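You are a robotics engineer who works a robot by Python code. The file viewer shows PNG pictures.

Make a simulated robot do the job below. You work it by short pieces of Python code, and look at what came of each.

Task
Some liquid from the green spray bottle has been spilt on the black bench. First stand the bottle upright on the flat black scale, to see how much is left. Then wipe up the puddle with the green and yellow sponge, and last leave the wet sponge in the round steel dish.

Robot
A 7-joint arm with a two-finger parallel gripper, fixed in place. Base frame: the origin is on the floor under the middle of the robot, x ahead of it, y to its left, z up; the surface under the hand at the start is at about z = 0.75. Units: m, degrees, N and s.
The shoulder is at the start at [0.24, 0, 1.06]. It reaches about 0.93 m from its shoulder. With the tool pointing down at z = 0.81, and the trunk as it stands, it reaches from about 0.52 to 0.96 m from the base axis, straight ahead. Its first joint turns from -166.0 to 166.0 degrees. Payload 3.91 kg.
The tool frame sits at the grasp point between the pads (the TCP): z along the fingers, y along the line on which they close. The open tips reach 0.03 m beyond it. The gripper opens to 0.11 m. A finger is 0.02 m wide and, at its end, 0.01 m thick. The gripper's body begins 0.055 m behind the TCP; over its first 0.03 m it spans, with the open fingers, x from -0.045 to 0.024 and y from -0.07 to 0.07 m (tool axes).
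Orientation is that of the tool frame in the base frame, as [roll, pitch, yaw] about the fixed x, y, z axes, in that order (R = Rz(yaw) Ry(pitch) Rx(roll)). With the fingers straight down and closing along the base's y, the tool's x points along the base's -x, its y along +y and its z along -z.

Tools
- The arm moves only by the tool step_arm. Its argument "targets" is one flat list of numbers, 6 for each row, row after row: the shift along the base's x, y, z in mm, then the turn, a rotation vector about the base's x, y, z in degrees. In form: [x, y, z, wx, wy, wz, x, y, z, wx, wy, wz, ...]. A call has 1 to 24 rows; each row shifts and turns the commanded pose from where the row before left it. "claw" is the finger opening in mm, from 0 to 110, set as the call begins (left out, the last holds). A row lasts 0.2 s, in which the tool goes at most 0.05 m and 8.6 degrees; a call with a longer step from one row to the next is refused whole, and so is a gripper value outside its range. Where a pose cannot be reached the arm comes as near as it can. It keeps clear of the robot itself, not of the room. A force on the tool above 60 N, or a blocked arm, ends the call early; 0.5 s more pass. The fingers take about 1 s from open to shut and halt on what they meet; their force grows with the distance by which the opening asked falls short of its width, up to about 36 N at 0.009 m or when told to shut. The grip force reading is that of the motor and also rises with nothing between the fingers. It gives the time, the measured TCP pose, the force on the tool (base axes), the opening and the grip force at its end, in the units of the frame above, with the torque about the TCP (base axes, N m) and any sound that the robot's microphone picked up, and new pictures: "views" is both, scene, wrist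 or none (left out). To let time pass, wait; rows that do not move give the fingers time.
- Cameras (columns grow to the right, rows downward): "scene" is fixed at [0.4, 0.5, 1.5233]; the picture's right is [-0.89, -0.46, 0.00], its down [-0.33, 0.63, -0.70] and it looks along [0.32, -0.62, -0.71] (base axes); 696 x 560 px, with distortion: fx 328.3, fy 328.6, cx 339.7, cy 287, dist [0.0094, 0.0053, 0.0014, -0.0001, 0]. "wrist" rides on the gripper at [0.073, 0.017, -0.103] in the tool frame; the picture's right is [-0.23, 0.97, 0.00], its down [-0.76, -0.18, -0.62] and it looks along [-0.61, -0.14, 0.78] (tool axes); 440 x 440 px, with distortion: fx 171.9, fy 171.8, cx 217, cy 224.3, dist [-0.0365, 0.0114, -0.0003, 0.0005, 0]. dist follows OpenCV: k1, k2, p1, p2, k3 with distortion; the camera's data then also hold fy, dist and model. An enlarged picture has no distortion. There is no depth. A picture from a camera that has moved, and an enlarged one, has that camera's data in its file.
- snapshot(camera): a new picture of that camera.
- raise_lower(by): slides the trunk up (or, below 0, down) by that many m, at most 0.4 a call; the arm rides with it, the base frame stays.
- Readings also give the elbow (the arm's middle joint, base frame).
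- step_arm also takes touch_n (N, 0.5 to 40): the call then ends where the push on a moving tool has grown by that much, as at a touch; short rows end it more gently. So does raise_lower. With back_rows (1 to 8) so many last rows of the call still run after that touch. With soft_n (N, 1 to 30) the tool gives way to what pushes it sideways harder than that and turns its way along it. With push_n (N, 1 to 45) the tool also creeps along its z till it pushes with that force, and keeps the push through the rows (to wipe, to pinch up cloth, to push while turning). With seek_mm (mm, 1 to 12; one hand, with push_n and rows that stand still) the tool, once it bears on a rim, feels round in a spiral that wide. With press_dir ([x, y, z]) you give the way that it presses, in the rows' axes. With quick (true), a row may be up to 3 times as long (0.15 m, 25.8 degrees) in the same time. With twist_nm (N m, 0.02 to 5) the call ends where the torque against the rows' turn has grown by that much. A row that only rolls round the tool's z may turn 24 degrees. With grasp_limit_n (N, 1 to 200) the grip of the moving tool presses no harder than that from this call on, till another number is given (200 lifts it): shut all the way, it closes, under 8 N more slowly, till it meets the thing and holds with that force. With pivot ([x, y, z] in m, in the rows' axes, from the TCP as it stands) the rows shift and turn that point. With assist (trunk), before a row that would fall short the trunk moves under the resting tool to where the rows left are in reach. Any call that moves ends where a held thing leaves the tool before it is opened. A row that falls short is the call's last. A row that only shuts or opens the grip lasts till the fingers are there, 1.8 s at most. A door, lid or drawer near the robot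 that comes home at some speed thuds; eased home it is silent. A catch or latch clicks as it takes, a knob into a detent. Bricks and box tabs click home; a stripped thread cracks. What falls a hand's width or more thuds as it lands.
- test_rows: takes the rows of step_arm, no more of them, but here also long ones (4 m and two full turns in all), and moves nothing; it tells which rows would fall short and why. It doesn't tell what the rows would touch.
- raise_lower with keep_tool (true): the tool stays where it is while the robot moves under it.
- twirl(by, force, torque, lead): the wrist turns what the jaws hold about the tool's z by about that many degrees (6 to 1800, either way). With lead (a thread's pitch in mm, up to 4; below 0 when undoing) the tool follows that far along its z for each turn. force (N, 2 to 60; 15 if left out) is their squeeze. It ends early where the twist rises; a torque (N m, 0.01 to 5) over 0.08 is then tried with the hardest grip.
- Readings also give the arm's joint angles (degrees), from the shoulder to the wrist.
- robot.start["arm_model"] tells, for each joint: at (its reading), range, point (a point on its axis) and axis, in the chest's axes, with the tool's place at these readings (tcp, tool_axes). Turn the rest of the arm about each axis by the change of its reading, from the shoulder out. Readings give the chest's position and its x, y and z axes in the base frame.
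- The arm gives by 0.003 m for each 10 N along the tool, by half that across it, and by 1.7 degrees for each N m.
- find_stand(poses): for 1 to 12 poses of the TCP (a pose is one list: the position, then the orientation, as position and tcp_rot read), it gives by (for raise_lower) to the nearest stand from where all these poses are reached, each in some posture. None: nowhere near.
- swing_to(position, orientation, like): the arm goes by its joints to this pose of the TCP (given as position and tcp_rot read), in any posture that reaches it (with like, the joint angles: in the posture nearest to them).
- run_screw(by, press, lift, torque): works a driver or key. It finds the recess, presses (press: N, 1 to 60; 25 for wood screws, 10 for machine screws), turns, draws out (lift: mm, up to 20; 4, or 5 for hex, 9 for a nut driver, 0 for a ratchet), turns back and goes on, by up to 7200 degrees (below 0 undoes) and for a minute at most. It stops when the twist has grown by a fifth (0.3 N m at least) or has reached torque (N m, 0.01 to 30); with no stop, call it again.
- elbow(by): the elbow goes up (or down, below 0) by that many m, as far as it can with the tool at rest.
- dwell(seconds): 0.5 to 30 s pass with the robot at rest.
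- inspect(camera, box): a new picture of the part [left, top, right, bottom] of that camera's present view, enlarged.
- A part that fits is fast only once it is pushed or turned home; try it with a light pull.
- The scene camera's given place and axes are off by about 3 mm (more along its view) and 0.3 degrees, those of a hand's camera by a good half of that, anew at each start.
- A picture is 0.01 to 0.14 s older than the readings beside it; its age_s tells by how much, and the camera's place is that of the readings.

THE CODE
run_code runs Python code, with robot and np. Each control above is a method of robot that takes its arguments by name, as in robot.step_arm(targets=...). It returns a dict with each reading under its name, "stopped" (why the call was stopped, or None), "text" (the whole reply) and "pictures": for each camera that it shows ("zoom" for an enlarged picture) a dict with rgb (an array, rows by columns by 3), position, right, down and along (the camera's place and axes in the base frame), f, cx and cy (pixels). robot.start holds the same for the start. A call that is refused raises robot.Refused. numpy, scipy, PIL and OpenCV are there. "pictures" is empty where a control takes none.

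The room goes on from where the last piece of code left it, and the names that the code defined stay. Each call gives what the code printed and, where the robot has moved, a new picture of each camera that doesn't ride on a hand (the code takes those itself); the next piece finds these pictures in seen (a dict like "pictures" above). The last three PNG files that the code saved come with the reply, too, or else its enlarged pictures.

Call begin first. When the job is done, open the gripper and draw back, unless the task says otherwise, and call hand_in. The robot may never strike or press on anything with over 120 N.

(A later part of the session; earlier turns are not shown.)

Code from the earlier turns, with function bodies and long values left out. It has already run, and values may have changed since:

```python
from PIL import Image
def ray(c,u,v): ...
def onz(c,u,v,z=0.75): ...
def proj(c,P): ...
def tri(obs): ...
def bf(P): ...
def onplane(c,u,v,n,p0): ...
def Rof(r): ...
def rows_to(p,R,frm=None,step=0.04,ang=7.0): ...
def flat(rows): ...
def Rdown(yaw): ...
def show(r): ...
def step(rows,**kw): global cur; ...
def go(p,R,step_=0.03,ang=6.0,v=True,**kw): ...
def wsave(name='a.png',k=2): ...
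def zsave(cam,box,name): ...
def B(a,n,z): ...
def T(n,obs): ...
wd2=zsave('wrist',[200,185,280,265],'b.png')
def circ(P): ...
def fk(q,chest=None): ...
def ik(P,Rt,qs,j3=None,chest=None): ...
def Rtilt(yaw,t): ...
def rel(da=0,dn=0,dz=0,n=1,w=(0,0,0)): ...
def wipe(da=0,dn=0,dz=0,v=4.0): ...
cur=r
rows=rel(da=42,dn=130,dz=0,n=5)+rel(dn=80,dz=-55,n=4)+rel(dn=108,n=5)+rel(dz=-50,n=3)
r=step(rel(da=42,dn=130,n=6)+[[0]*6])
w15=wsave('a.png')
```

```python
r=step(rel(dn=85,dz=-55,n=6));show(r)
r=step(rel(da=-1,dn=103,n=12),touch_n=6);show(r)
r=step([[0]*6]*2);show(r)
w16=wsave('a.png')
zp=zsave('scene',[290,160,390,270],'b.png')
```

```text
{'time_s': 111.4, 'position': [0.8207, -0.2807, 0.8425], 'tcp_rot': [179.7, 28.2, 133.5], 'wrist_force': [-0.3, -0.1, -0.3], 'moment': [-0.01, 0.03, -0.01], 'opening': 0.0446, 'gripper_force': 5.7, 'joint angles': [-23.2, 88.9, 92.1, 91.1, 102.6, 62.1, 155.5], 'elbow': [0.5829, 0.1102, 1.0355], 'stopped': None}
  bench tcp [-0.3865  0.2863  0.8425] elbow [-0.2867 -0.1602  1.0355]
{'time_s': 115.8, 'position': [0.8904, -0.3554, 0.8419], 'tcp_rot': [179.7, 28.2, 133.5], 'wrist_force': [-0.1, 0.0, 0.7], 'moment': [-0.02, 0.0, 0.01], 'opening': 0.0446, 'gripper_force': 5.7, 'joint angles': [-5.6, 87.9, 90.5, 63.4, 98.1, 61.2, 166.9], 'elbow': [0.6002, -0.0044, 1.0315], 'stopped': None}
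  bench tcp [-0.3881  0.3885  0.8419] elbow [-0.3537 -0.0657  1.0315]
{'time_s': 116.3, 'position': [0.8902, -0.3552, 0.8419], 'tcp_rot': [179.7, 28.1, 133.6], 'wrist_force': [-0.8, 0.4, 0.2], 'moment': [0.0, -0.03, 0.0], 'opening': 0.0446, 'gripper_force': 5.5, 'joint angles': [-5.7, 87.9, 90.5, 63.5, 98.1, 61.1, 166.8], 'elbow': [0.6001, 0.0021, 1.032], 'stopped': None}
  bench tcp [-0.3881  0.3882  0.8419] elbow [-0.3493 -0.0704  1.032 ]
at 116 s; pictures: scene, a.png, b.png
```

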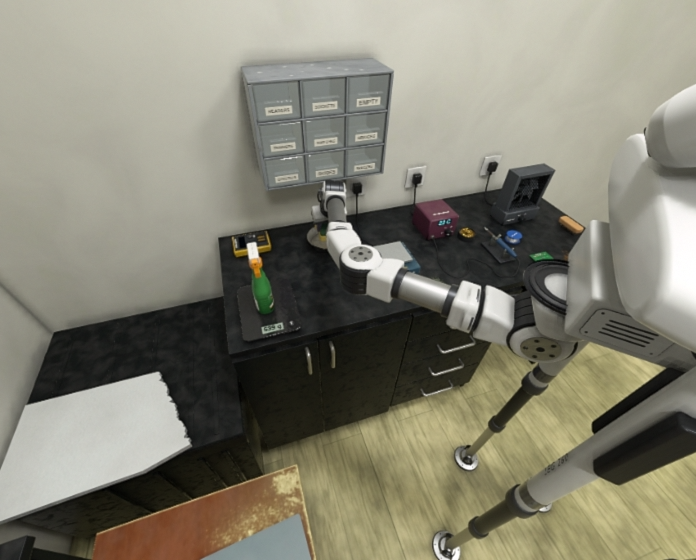

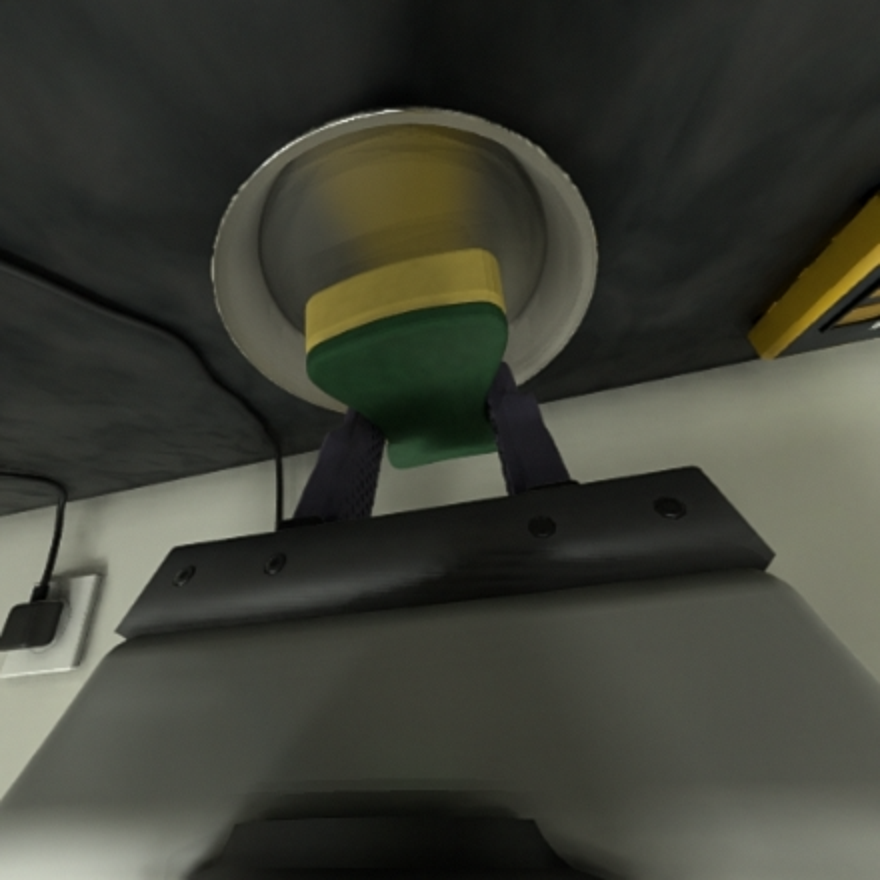

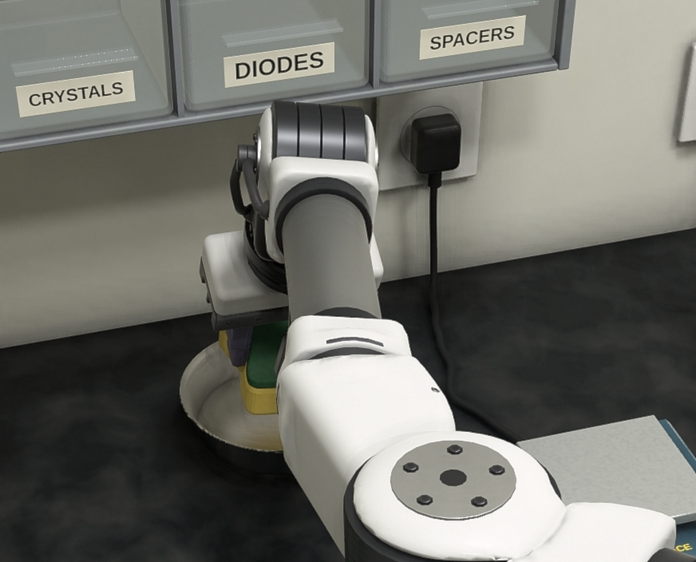

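```python
for h in (.778,.783,.788): print(h,circ([bf(onz(w16,u/2,v/2,h)) for u,v in [(211,270),(250,175),(330,120),(405,107),(500,127),(575,190),(598,260),(565,345),(270,378)]]))
print(cur['chest position'])
r=step(rel(da=-1.5,dz=-40,n=10),touch_n=4);show(r)
w17=wsave('a.png')
```

```text
0.778 (array([-0.3937,  0.4036]), np.float64(0.08551741848600297), np.float64(0.0003872139131250288))
0.783 (array([-0.3927,  0.3983]), np.float64(0.0819952842814736), np.float64(0.0003712660583834714))
0.788 (array([-0.3918,  0.393 ]), np.float64(0.07847315007694222), np.float64(0.0003553182036419313))
[0.1406, -0.0012, 1.0455]
{'time_s': 118.7, 'position': [0.8896, -0.3572, 0.8048], 'tcp_rot': [179.7, 28.2, 133.4], 'wrist_force': [0.7, 0.5, 3.1], 'moment': [0.0, -0.02, 0.0], 'opening': 0.0452, 'gripper_force': 6.5, 'joint angles': [-5.1, 85.1, 92.4, 62.5, 99.9, 58.1, 166.7], 'elbow': [0.6002, -0.0035, 1.0133], 'stopped': None}
  bench tcp [-0.3899  0.3892  0.8048] elbow [-0.3531 -0.0663  1.0133]
at 119 s; pictures: scene, a.png
```

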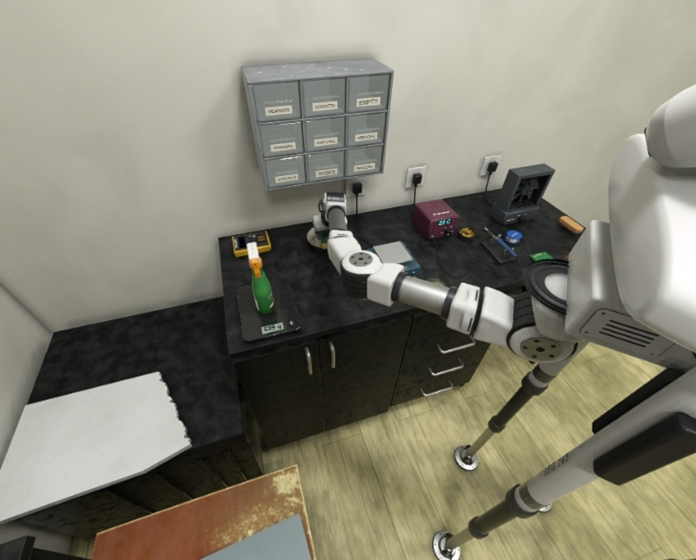

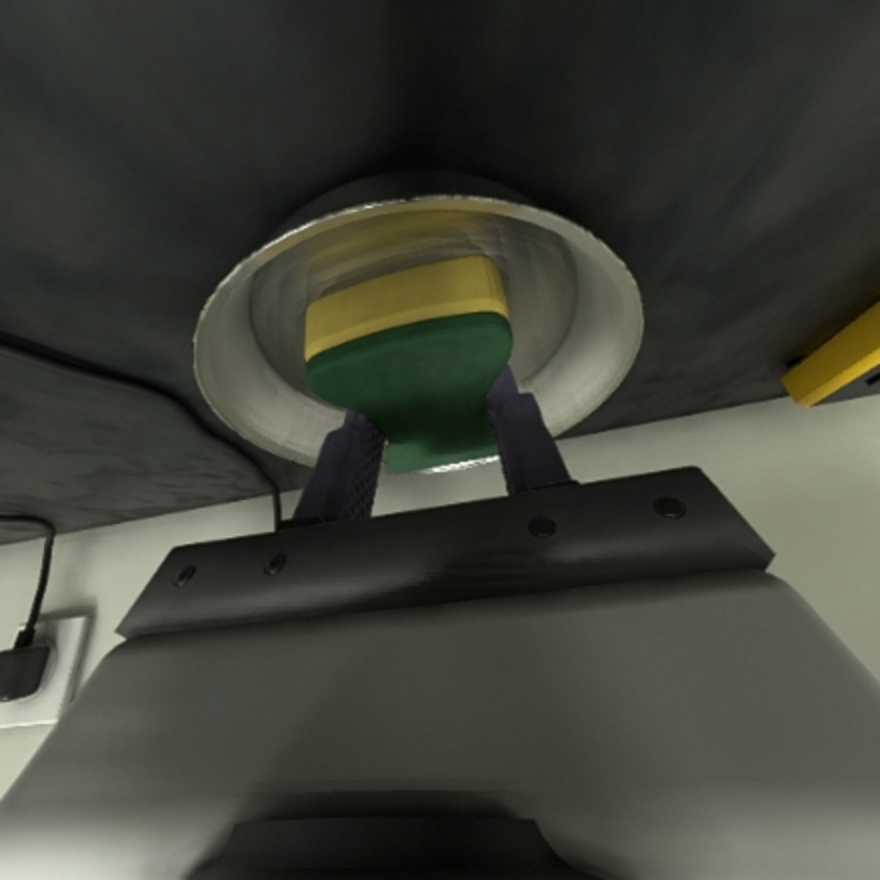

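```python
for h in (.752,.758,.764,.77):
    print(h,circ([bf(onz(w16,u/2,v/2,h)) for u,v in [(259,240),(270,290),(300,328),(547,240),(535,285),(270,195),(530,185)]]),
      circ([bf(onz(w17,u/2,v/2,h)) for u,v in [(249,305),(262,352),(298,388),(578,290),(565,340),(535,378)]]),
      circ([bf(onz(wd2,u/2,v/2,h)) for u,v in [(180,385),(240,520),(420,574),(600,512),(684,350)]]))
for h in (.783,.788,.792): print('rim',h,circ([bf(onz(w17,u/2,v/2,h)) for u,v in [(193,350),(230,272),(330,213),(440,196),(540,207),(615,255),(644,320),(600,405),(240,437)]]))
r=robot.dwell(seconds=0.6);cur=r;show(r)
wp=zsave('wrist',[85,65,335,260],'a.png');im=Image.open('a.png');im.resize((im.width*2,im.height*2),Image.BICUBIC).save('a.png')
zp=zsave('scene',[300,205,360,260],'b.png')
```

```text
0.752 (array([-0.3924,  0.3965]), np.float64(0.06795950678858918), np.float64(0.0005800955140630584)) (array([-0.3932,  0.4051]), np.float64(0.07201477589806869), np.float64(0.0010783919943536079)) (array([-0.391 ,  0.3992]), np.float64(0.06570191858201273), np.float64(0.00038131283344260223))
0.758 (array([-0.3915,  0.3916]), np.float64(0.06519317679719379), np.float64(0.0005564823995150081)) (array([-0.3921,  0.3982]), np.float64(0.06807954224243704), np.float64(0.0010194634700719757)) (array([-0.391 ,  0.3946]), np.float64(0.06469832512098113), np.float64(0.0003754882993269029))
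0.764 (array([-0.3906,  0.3866]), np.float64(0.06242684680580165), np.float64(0.000532869284966989)) (array([-0.391 ,  0.3912]), np.float64(0.06414430858680323), np.float64(0.0009605349457903956)) (array([-0.3909,  0.39  ]), np.float64(0.06369473165994989), np.float64(0.000369663765211151))
0.77 (array([-0.3897,  0.3816]), np.float64(0.0596605168144065), np.float64(0.0005092561704189803)) (array([-0.39  ,  0.3842]), np.float64(0.060209074931171454), np.float64(0.0009016064215087717)) (array([-0.3908,  0.3854]), np.float64(0.06269113819892147), np.float64(0.00036383923109542196))
rim 0.783 (array([-0.395 ,  0.4084]), np.float64(0.08788503393788742), np.float64(0.0003520165556736415))
rim 0.788 (array([-0.3936,  0.4001]), np.float64(0.08230857239360448), np.float64(0.00032968047980604527))
rim 0.792 (array([-0.3925,  0.3935]), np.float64(0.07784740315817966), np.float64(0.00031181161911195056))
{'time_s': 119.3, 'position': [0.8896, -0.3572, 0.8045], 'tcp_rot': [179.6, 28.2, 133.4], 'wrist_force': [0.4, 1.1, 3.1], 'moment': [-0.02, 0.01, -0.02], 'opening': 0.0452, 'gripper_force': 6.3, 'joint angles': [-5.1, 85.1, 92.4, 62.5, 99.9, 58.1, 166.7], 'elbow': [0.6002, -0.0035, 1.0133], 'stopped': None}
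  bench tcp [-0.3899  0.3892  0.8045] elbow [-0.3531 -0.0663  1.0133]
at 119 s; pictures: scene, a.png, b.png
```

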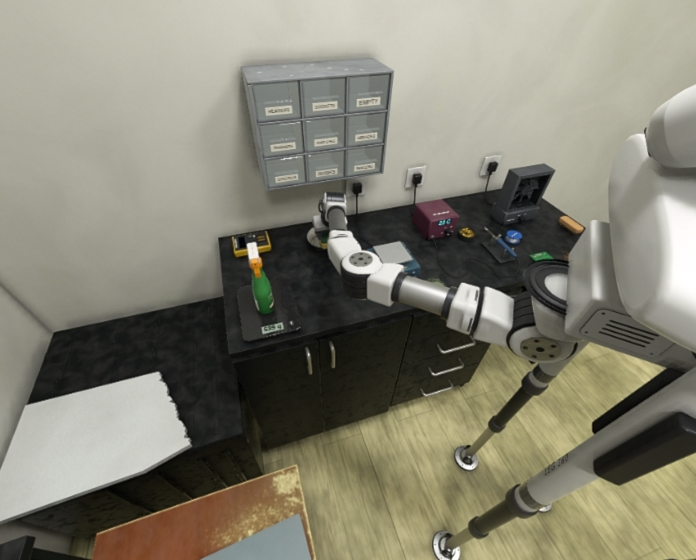

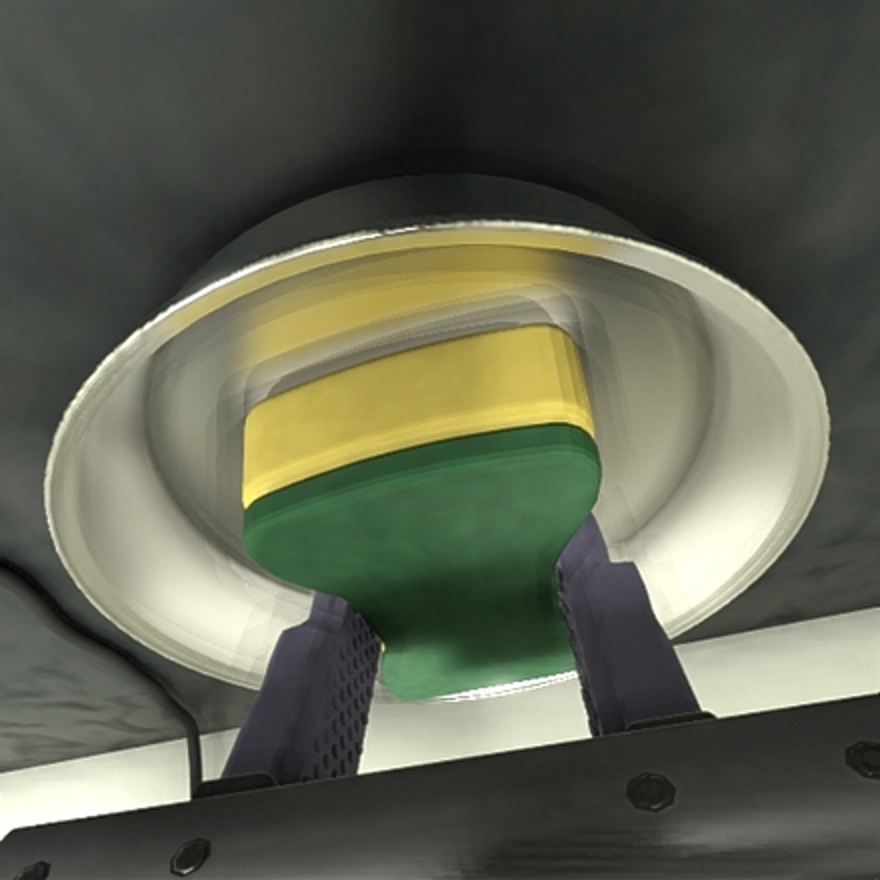

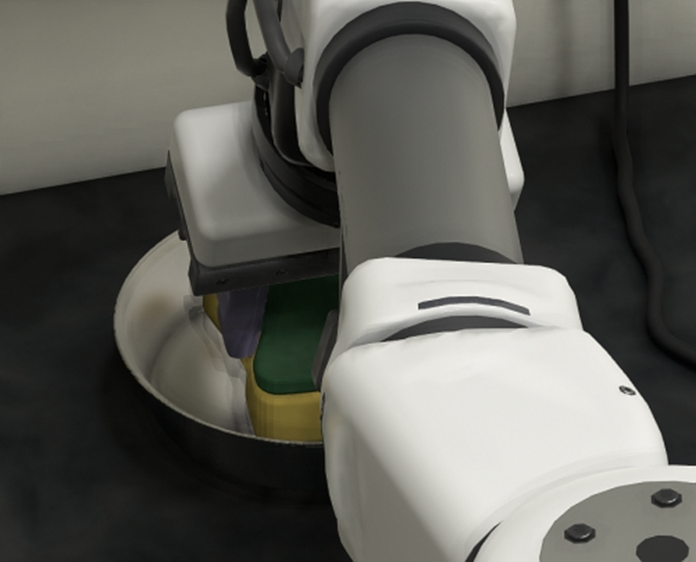

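```python
r=step(rel(dz=7,n=2)+rel(da=-0.5,dn=-7,n=2)+rel(dz=-4,n=3)+[[0]*6]*2);show(r)
r=step([[0]*6]*4,claw=58);show(r)
r=step([[0]*6]*4,claw=82);show(r)
w18=wsave('a.png')
r=step(rel(dn=-22,dz=45,n=6)+[[0]*6]);show(r)
w19=wsave('b.png')
```

```text
{'time_s': 121.2, 'position': [0.8852, -0.3517, 0.8064], 'tcp_rot': [179.6, 28.2, 133.6], 'wrist_force': [0.6, 1.0, 1.7], 'moment': [0.02, -0.02, 0.0], 'opening': 0.0447, 'gripper_force': 6.2, 'joint angles': [-6.6, 85.4, 92.7, 65.1, 100.2, 58.3, 165.4], 'elbow': [0.5996, 0.0083, 1.0154], 'stopped': None}
  bench tcp [-0.3893  0.3822  0.8064] elbow [-0.3454 -0.0752  1.0154]
{'time_s': 122.6, 'position': [0.8852, -0.3517, 0.8062], 'tcp_rot': [179.6, 28.2, 133.6], 'wrist_force': [-0.6, -0.5, 0.3], 'moment': [-0.02, -0.02, -0.02], 'opening': 0.0586, 'gripper_force': 2.4, 'joint angles': [-6.6, 85.4, 92.7, 65.1, 100.2, 58.3, 165.3], 'elbow': [0.5996, 0.0083, 1.0154], 'stopped': None}
  bench tcp [-0.3893  0.3822  0.8062] elbow [-0.3454 -0.0752  1.0154]
{'time_s': 124.0, 'position': [0.8852, -0.3517, 0.8063], 'tcp_rot': [179.6, 28.2, 133.6], 'wrist_force': [-0.5, -0.1, -0.9], 'moment': [0.01, -0.03, 0.0], 'opening': 0.0817, 'gripper_force': 0.0, 'joint angles': [-6.6, 85.4, 92.7, 65.1, 100.2, 58.3, 165.4], 'elbow': [0.5996, 0.0083, 1.0154], 'stopped': None}
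  bench tcp [-0.3893  0.3822  0.8063] elbow [-0.3454 -0.0752  1.0154]
{'time_s': 125.6, 'position': [0.8694, -0.3353, 0.8502], 'tcp_rot': [179.6, 28.2, 133.6], 'wrist_force': [-0.1, 0.1, 0.1], 'moment': [-0.04, -0.01, 0.03], 'opening': 0.0817, 'gripper_force': 0.1, 'joint angles': [-11.0, 89.2, 91.2, 72.7, 98.9, 61.6, 162.5], 'elbow': [0.5992, 0.0325, 1.0407], 'stopped': None}
  bench tcp [-0.3893  0.3594  0.8502] elbow [-0.3289 -0.093   1.0407]
at 126 s; pictures: scene, a.png, b.png
```

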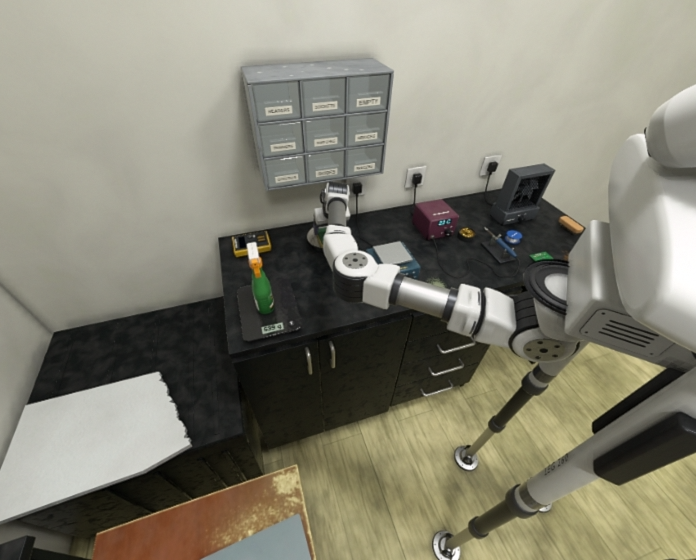

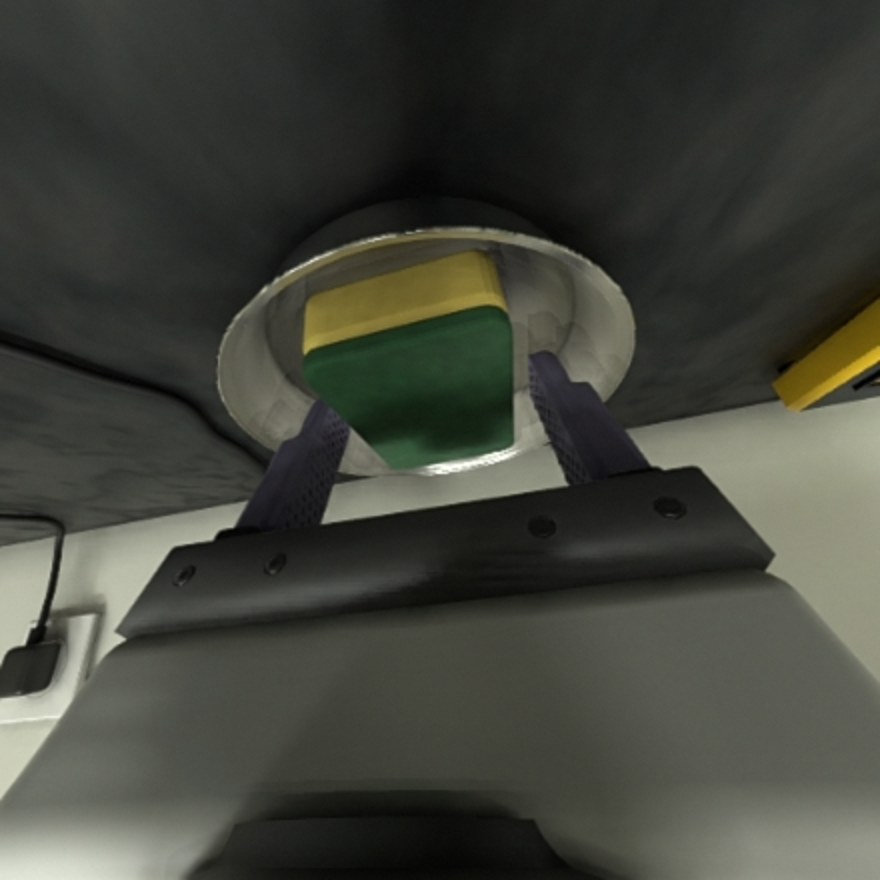

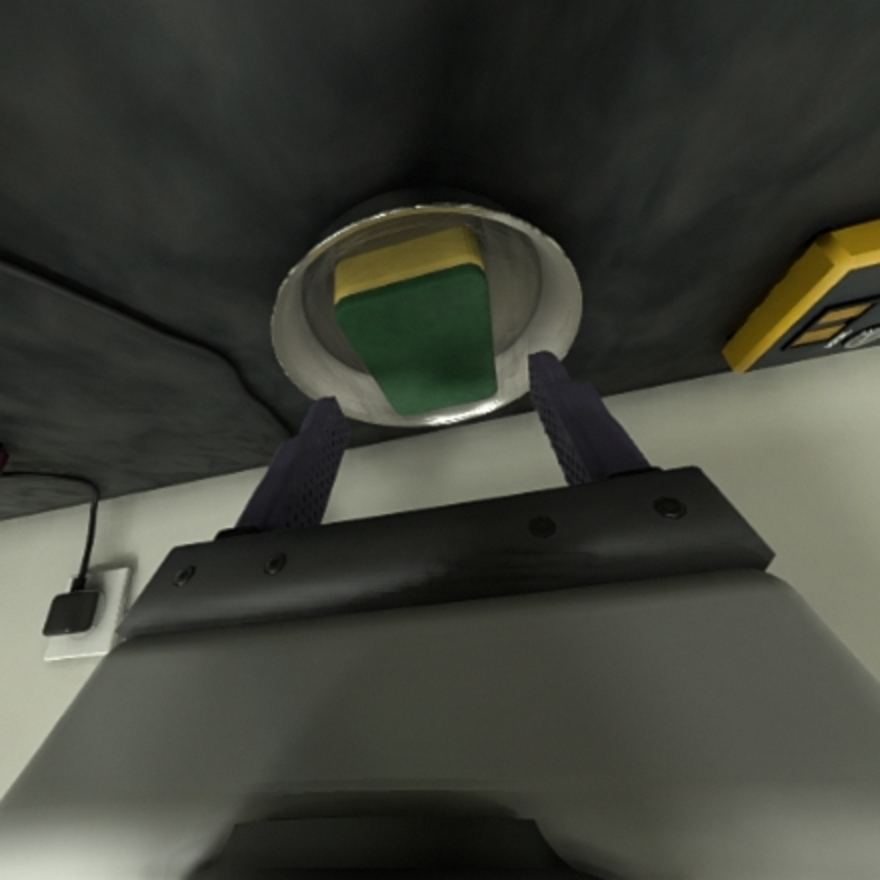

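```python
r=step(rel(dn=-90,dz=40,n=5)+rel(dn=-110,dz=90,n=6),claw=110);show(r)
r=go(B(-0.39,0.10,0.97),Rdown(134))
w20=wsave('a.png')
print([proj(w20,B(a,n,.75)) for a,n in [(-0.45,0.02),(-0.28,0.02),(-0.28,0.18),(-0.45,0.18)]])
wp=zsave('wrist',[130,30,310,210],'b.png');Image.open('b.png').resize((880,880),Image.BICUBIC).save('b.png')
```

```text
{'time_s': 128.2, 'position': [0.732, -0.1918, 0.9818], 'tcp_rot': [179.6, 28.2, 133.6], 'wrist_force': [0.4, 0.4, 0.3], 'moment': [0.01, 0.01, 0.0], 'opening': 0.1097, 'gripper_force': 0.1, 'joint angles': [-41.6, 100.2, 79.1, 112.9, 89.6, 70.9, 151.8], 'elbow': [0.5224, 0.2054, 1.1164], 'stopped': None}
  bench tcp [-0.3887  0.1607  0.9818] elbow [-0.2643 -0.2708  1.1164]
{'time_s': 129.7, 'position': [0.688, -0.1494, 0.9684], 'tcp_rot': [-179.9, -0.1, 133.7], 'wrist_force': [-0.2, 0.1, -0.1], 'moment': [0.01, -0.01, -0.02], 'opening': 0.1097, 'gripper_force': 0.2, 'joint angles': [-36.9, 105.8, 83.9, 106.3, 72.9, 91.4, 155.8], 'elbow': [0.5346, 0.1798, 1.1563], 'stopped': None}
  bench tcp [-0.391   0.0997  0.9684] elbow [-0.2733 -0.2439  1.1563]
[array([168.0859,  99.2842]), array([281.4451,  65.3826]), array([282.3574, 172.5994]), array([198.4382, 190.4527])]
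at 130 s; pictures: scene, a.png, b.png
```

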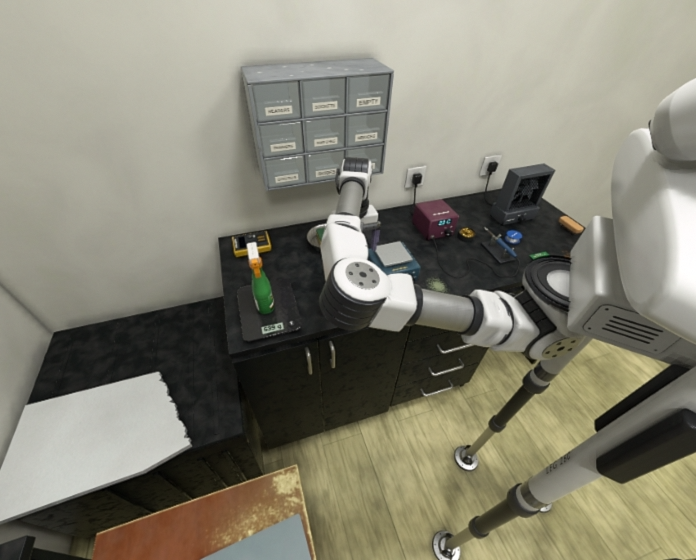

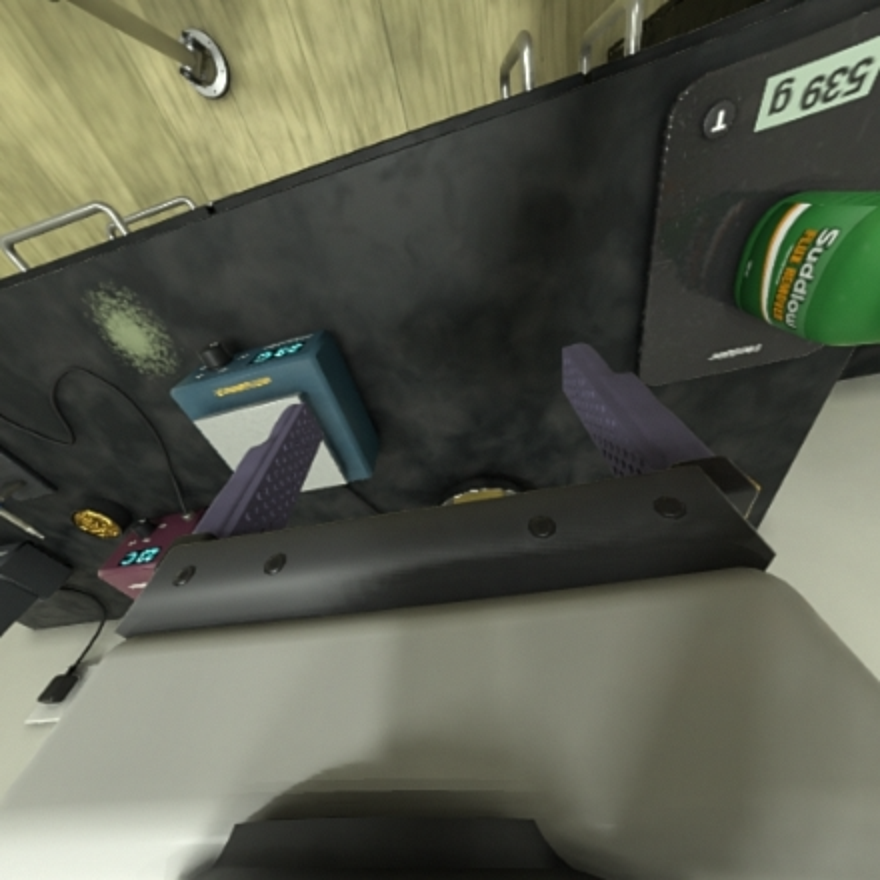

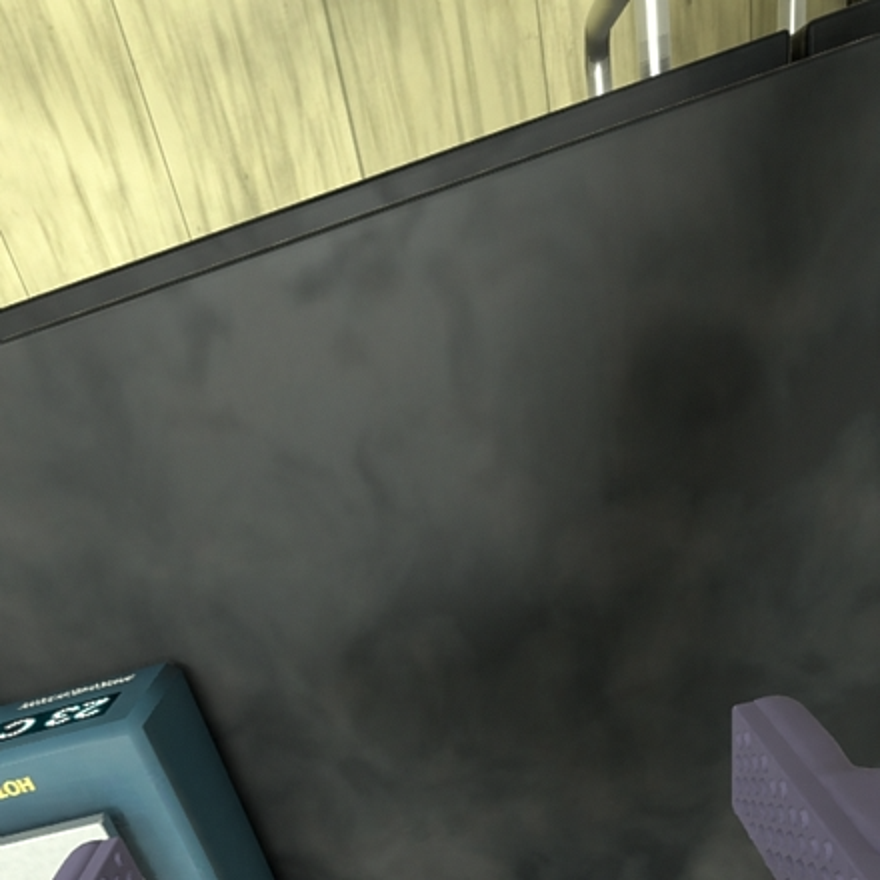

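```python
r=go([0.56,-0.22,1.08],Rdown(155))
r=go([0.38,-0.40,1.08],Rdown(180))
r=robot.dwell(seconds=2);cur=r
z=zsave('scene',[215,195,455,375],'a.png')
z=zsave('scene',[295,212,400,325],'b.png')
```

```text
{'time_s': 131.4, 'position': [0.5609, -0.2172, 1.0812], 'tcp_rot': [-179.8, 0.2, 155.0], 'wrist_force': [-1.7, -0.2, 0.3], 'moment': [-0.01, -0.02, 0.01], 'opening': 0.1097, 'gripper_force': 0.1, 'joint angles': [-30.6, 113.7, 67.3, 114.1, 58.8, 98.7, 114.1], 'elbow': [0.5345, 0.1403, 1.2102], 'stopped': None}
  bench tcp [-0.5296  0.0604  1.0812] elbow [-0.3007 -0.2155  1.2102]
{'time_s': 133.7, 'position': [0.3802, -0.4014, 1.0791], 'tcp_rot': [179.7, -0.3, -179.7], 'wrist_force': [1.6, -0.3, 0.3], 'moment': [0.02, -0.02, 0.01], 'opening': 0.1097, 'gripper_force': 0.1, 'joint angles': [10.7, 113.7, 71.2, 107.4, 61.1, 99.4, 55.3], 'elbow': [0.5504, -0.095, 1.2059], 'stopped': None}
  bench tcp [-0.7876  0.0678  1.0791] elbow [-0.4524 -0.0349  1.2059]
at 136 s; pictures: scene, a.png, b.png
```

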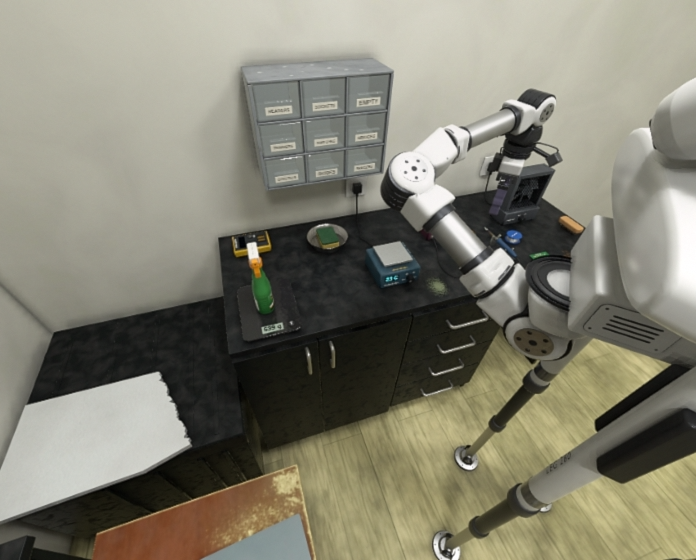

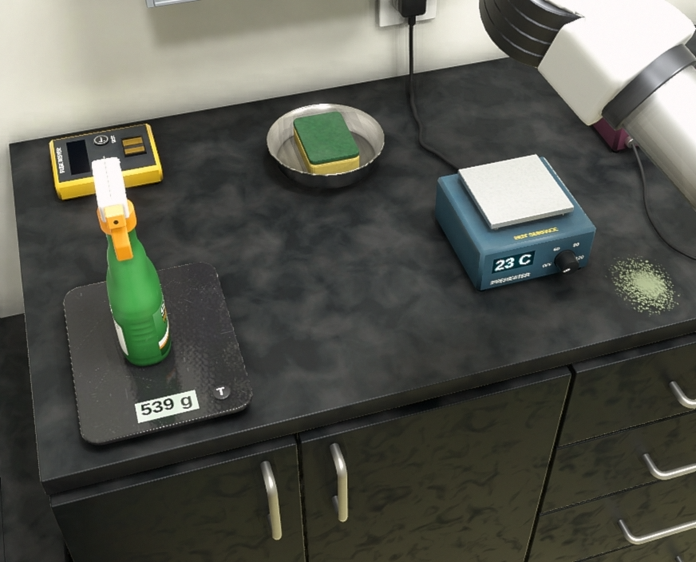

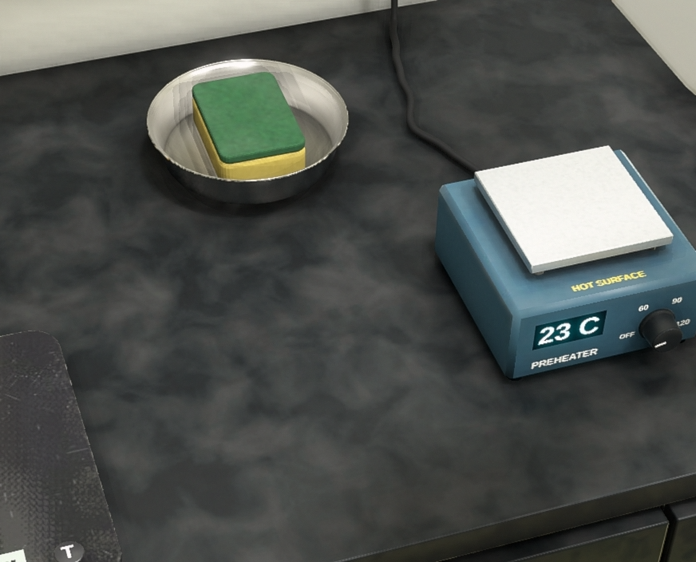

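Request:
hand_in()

```text
Handed in.
```

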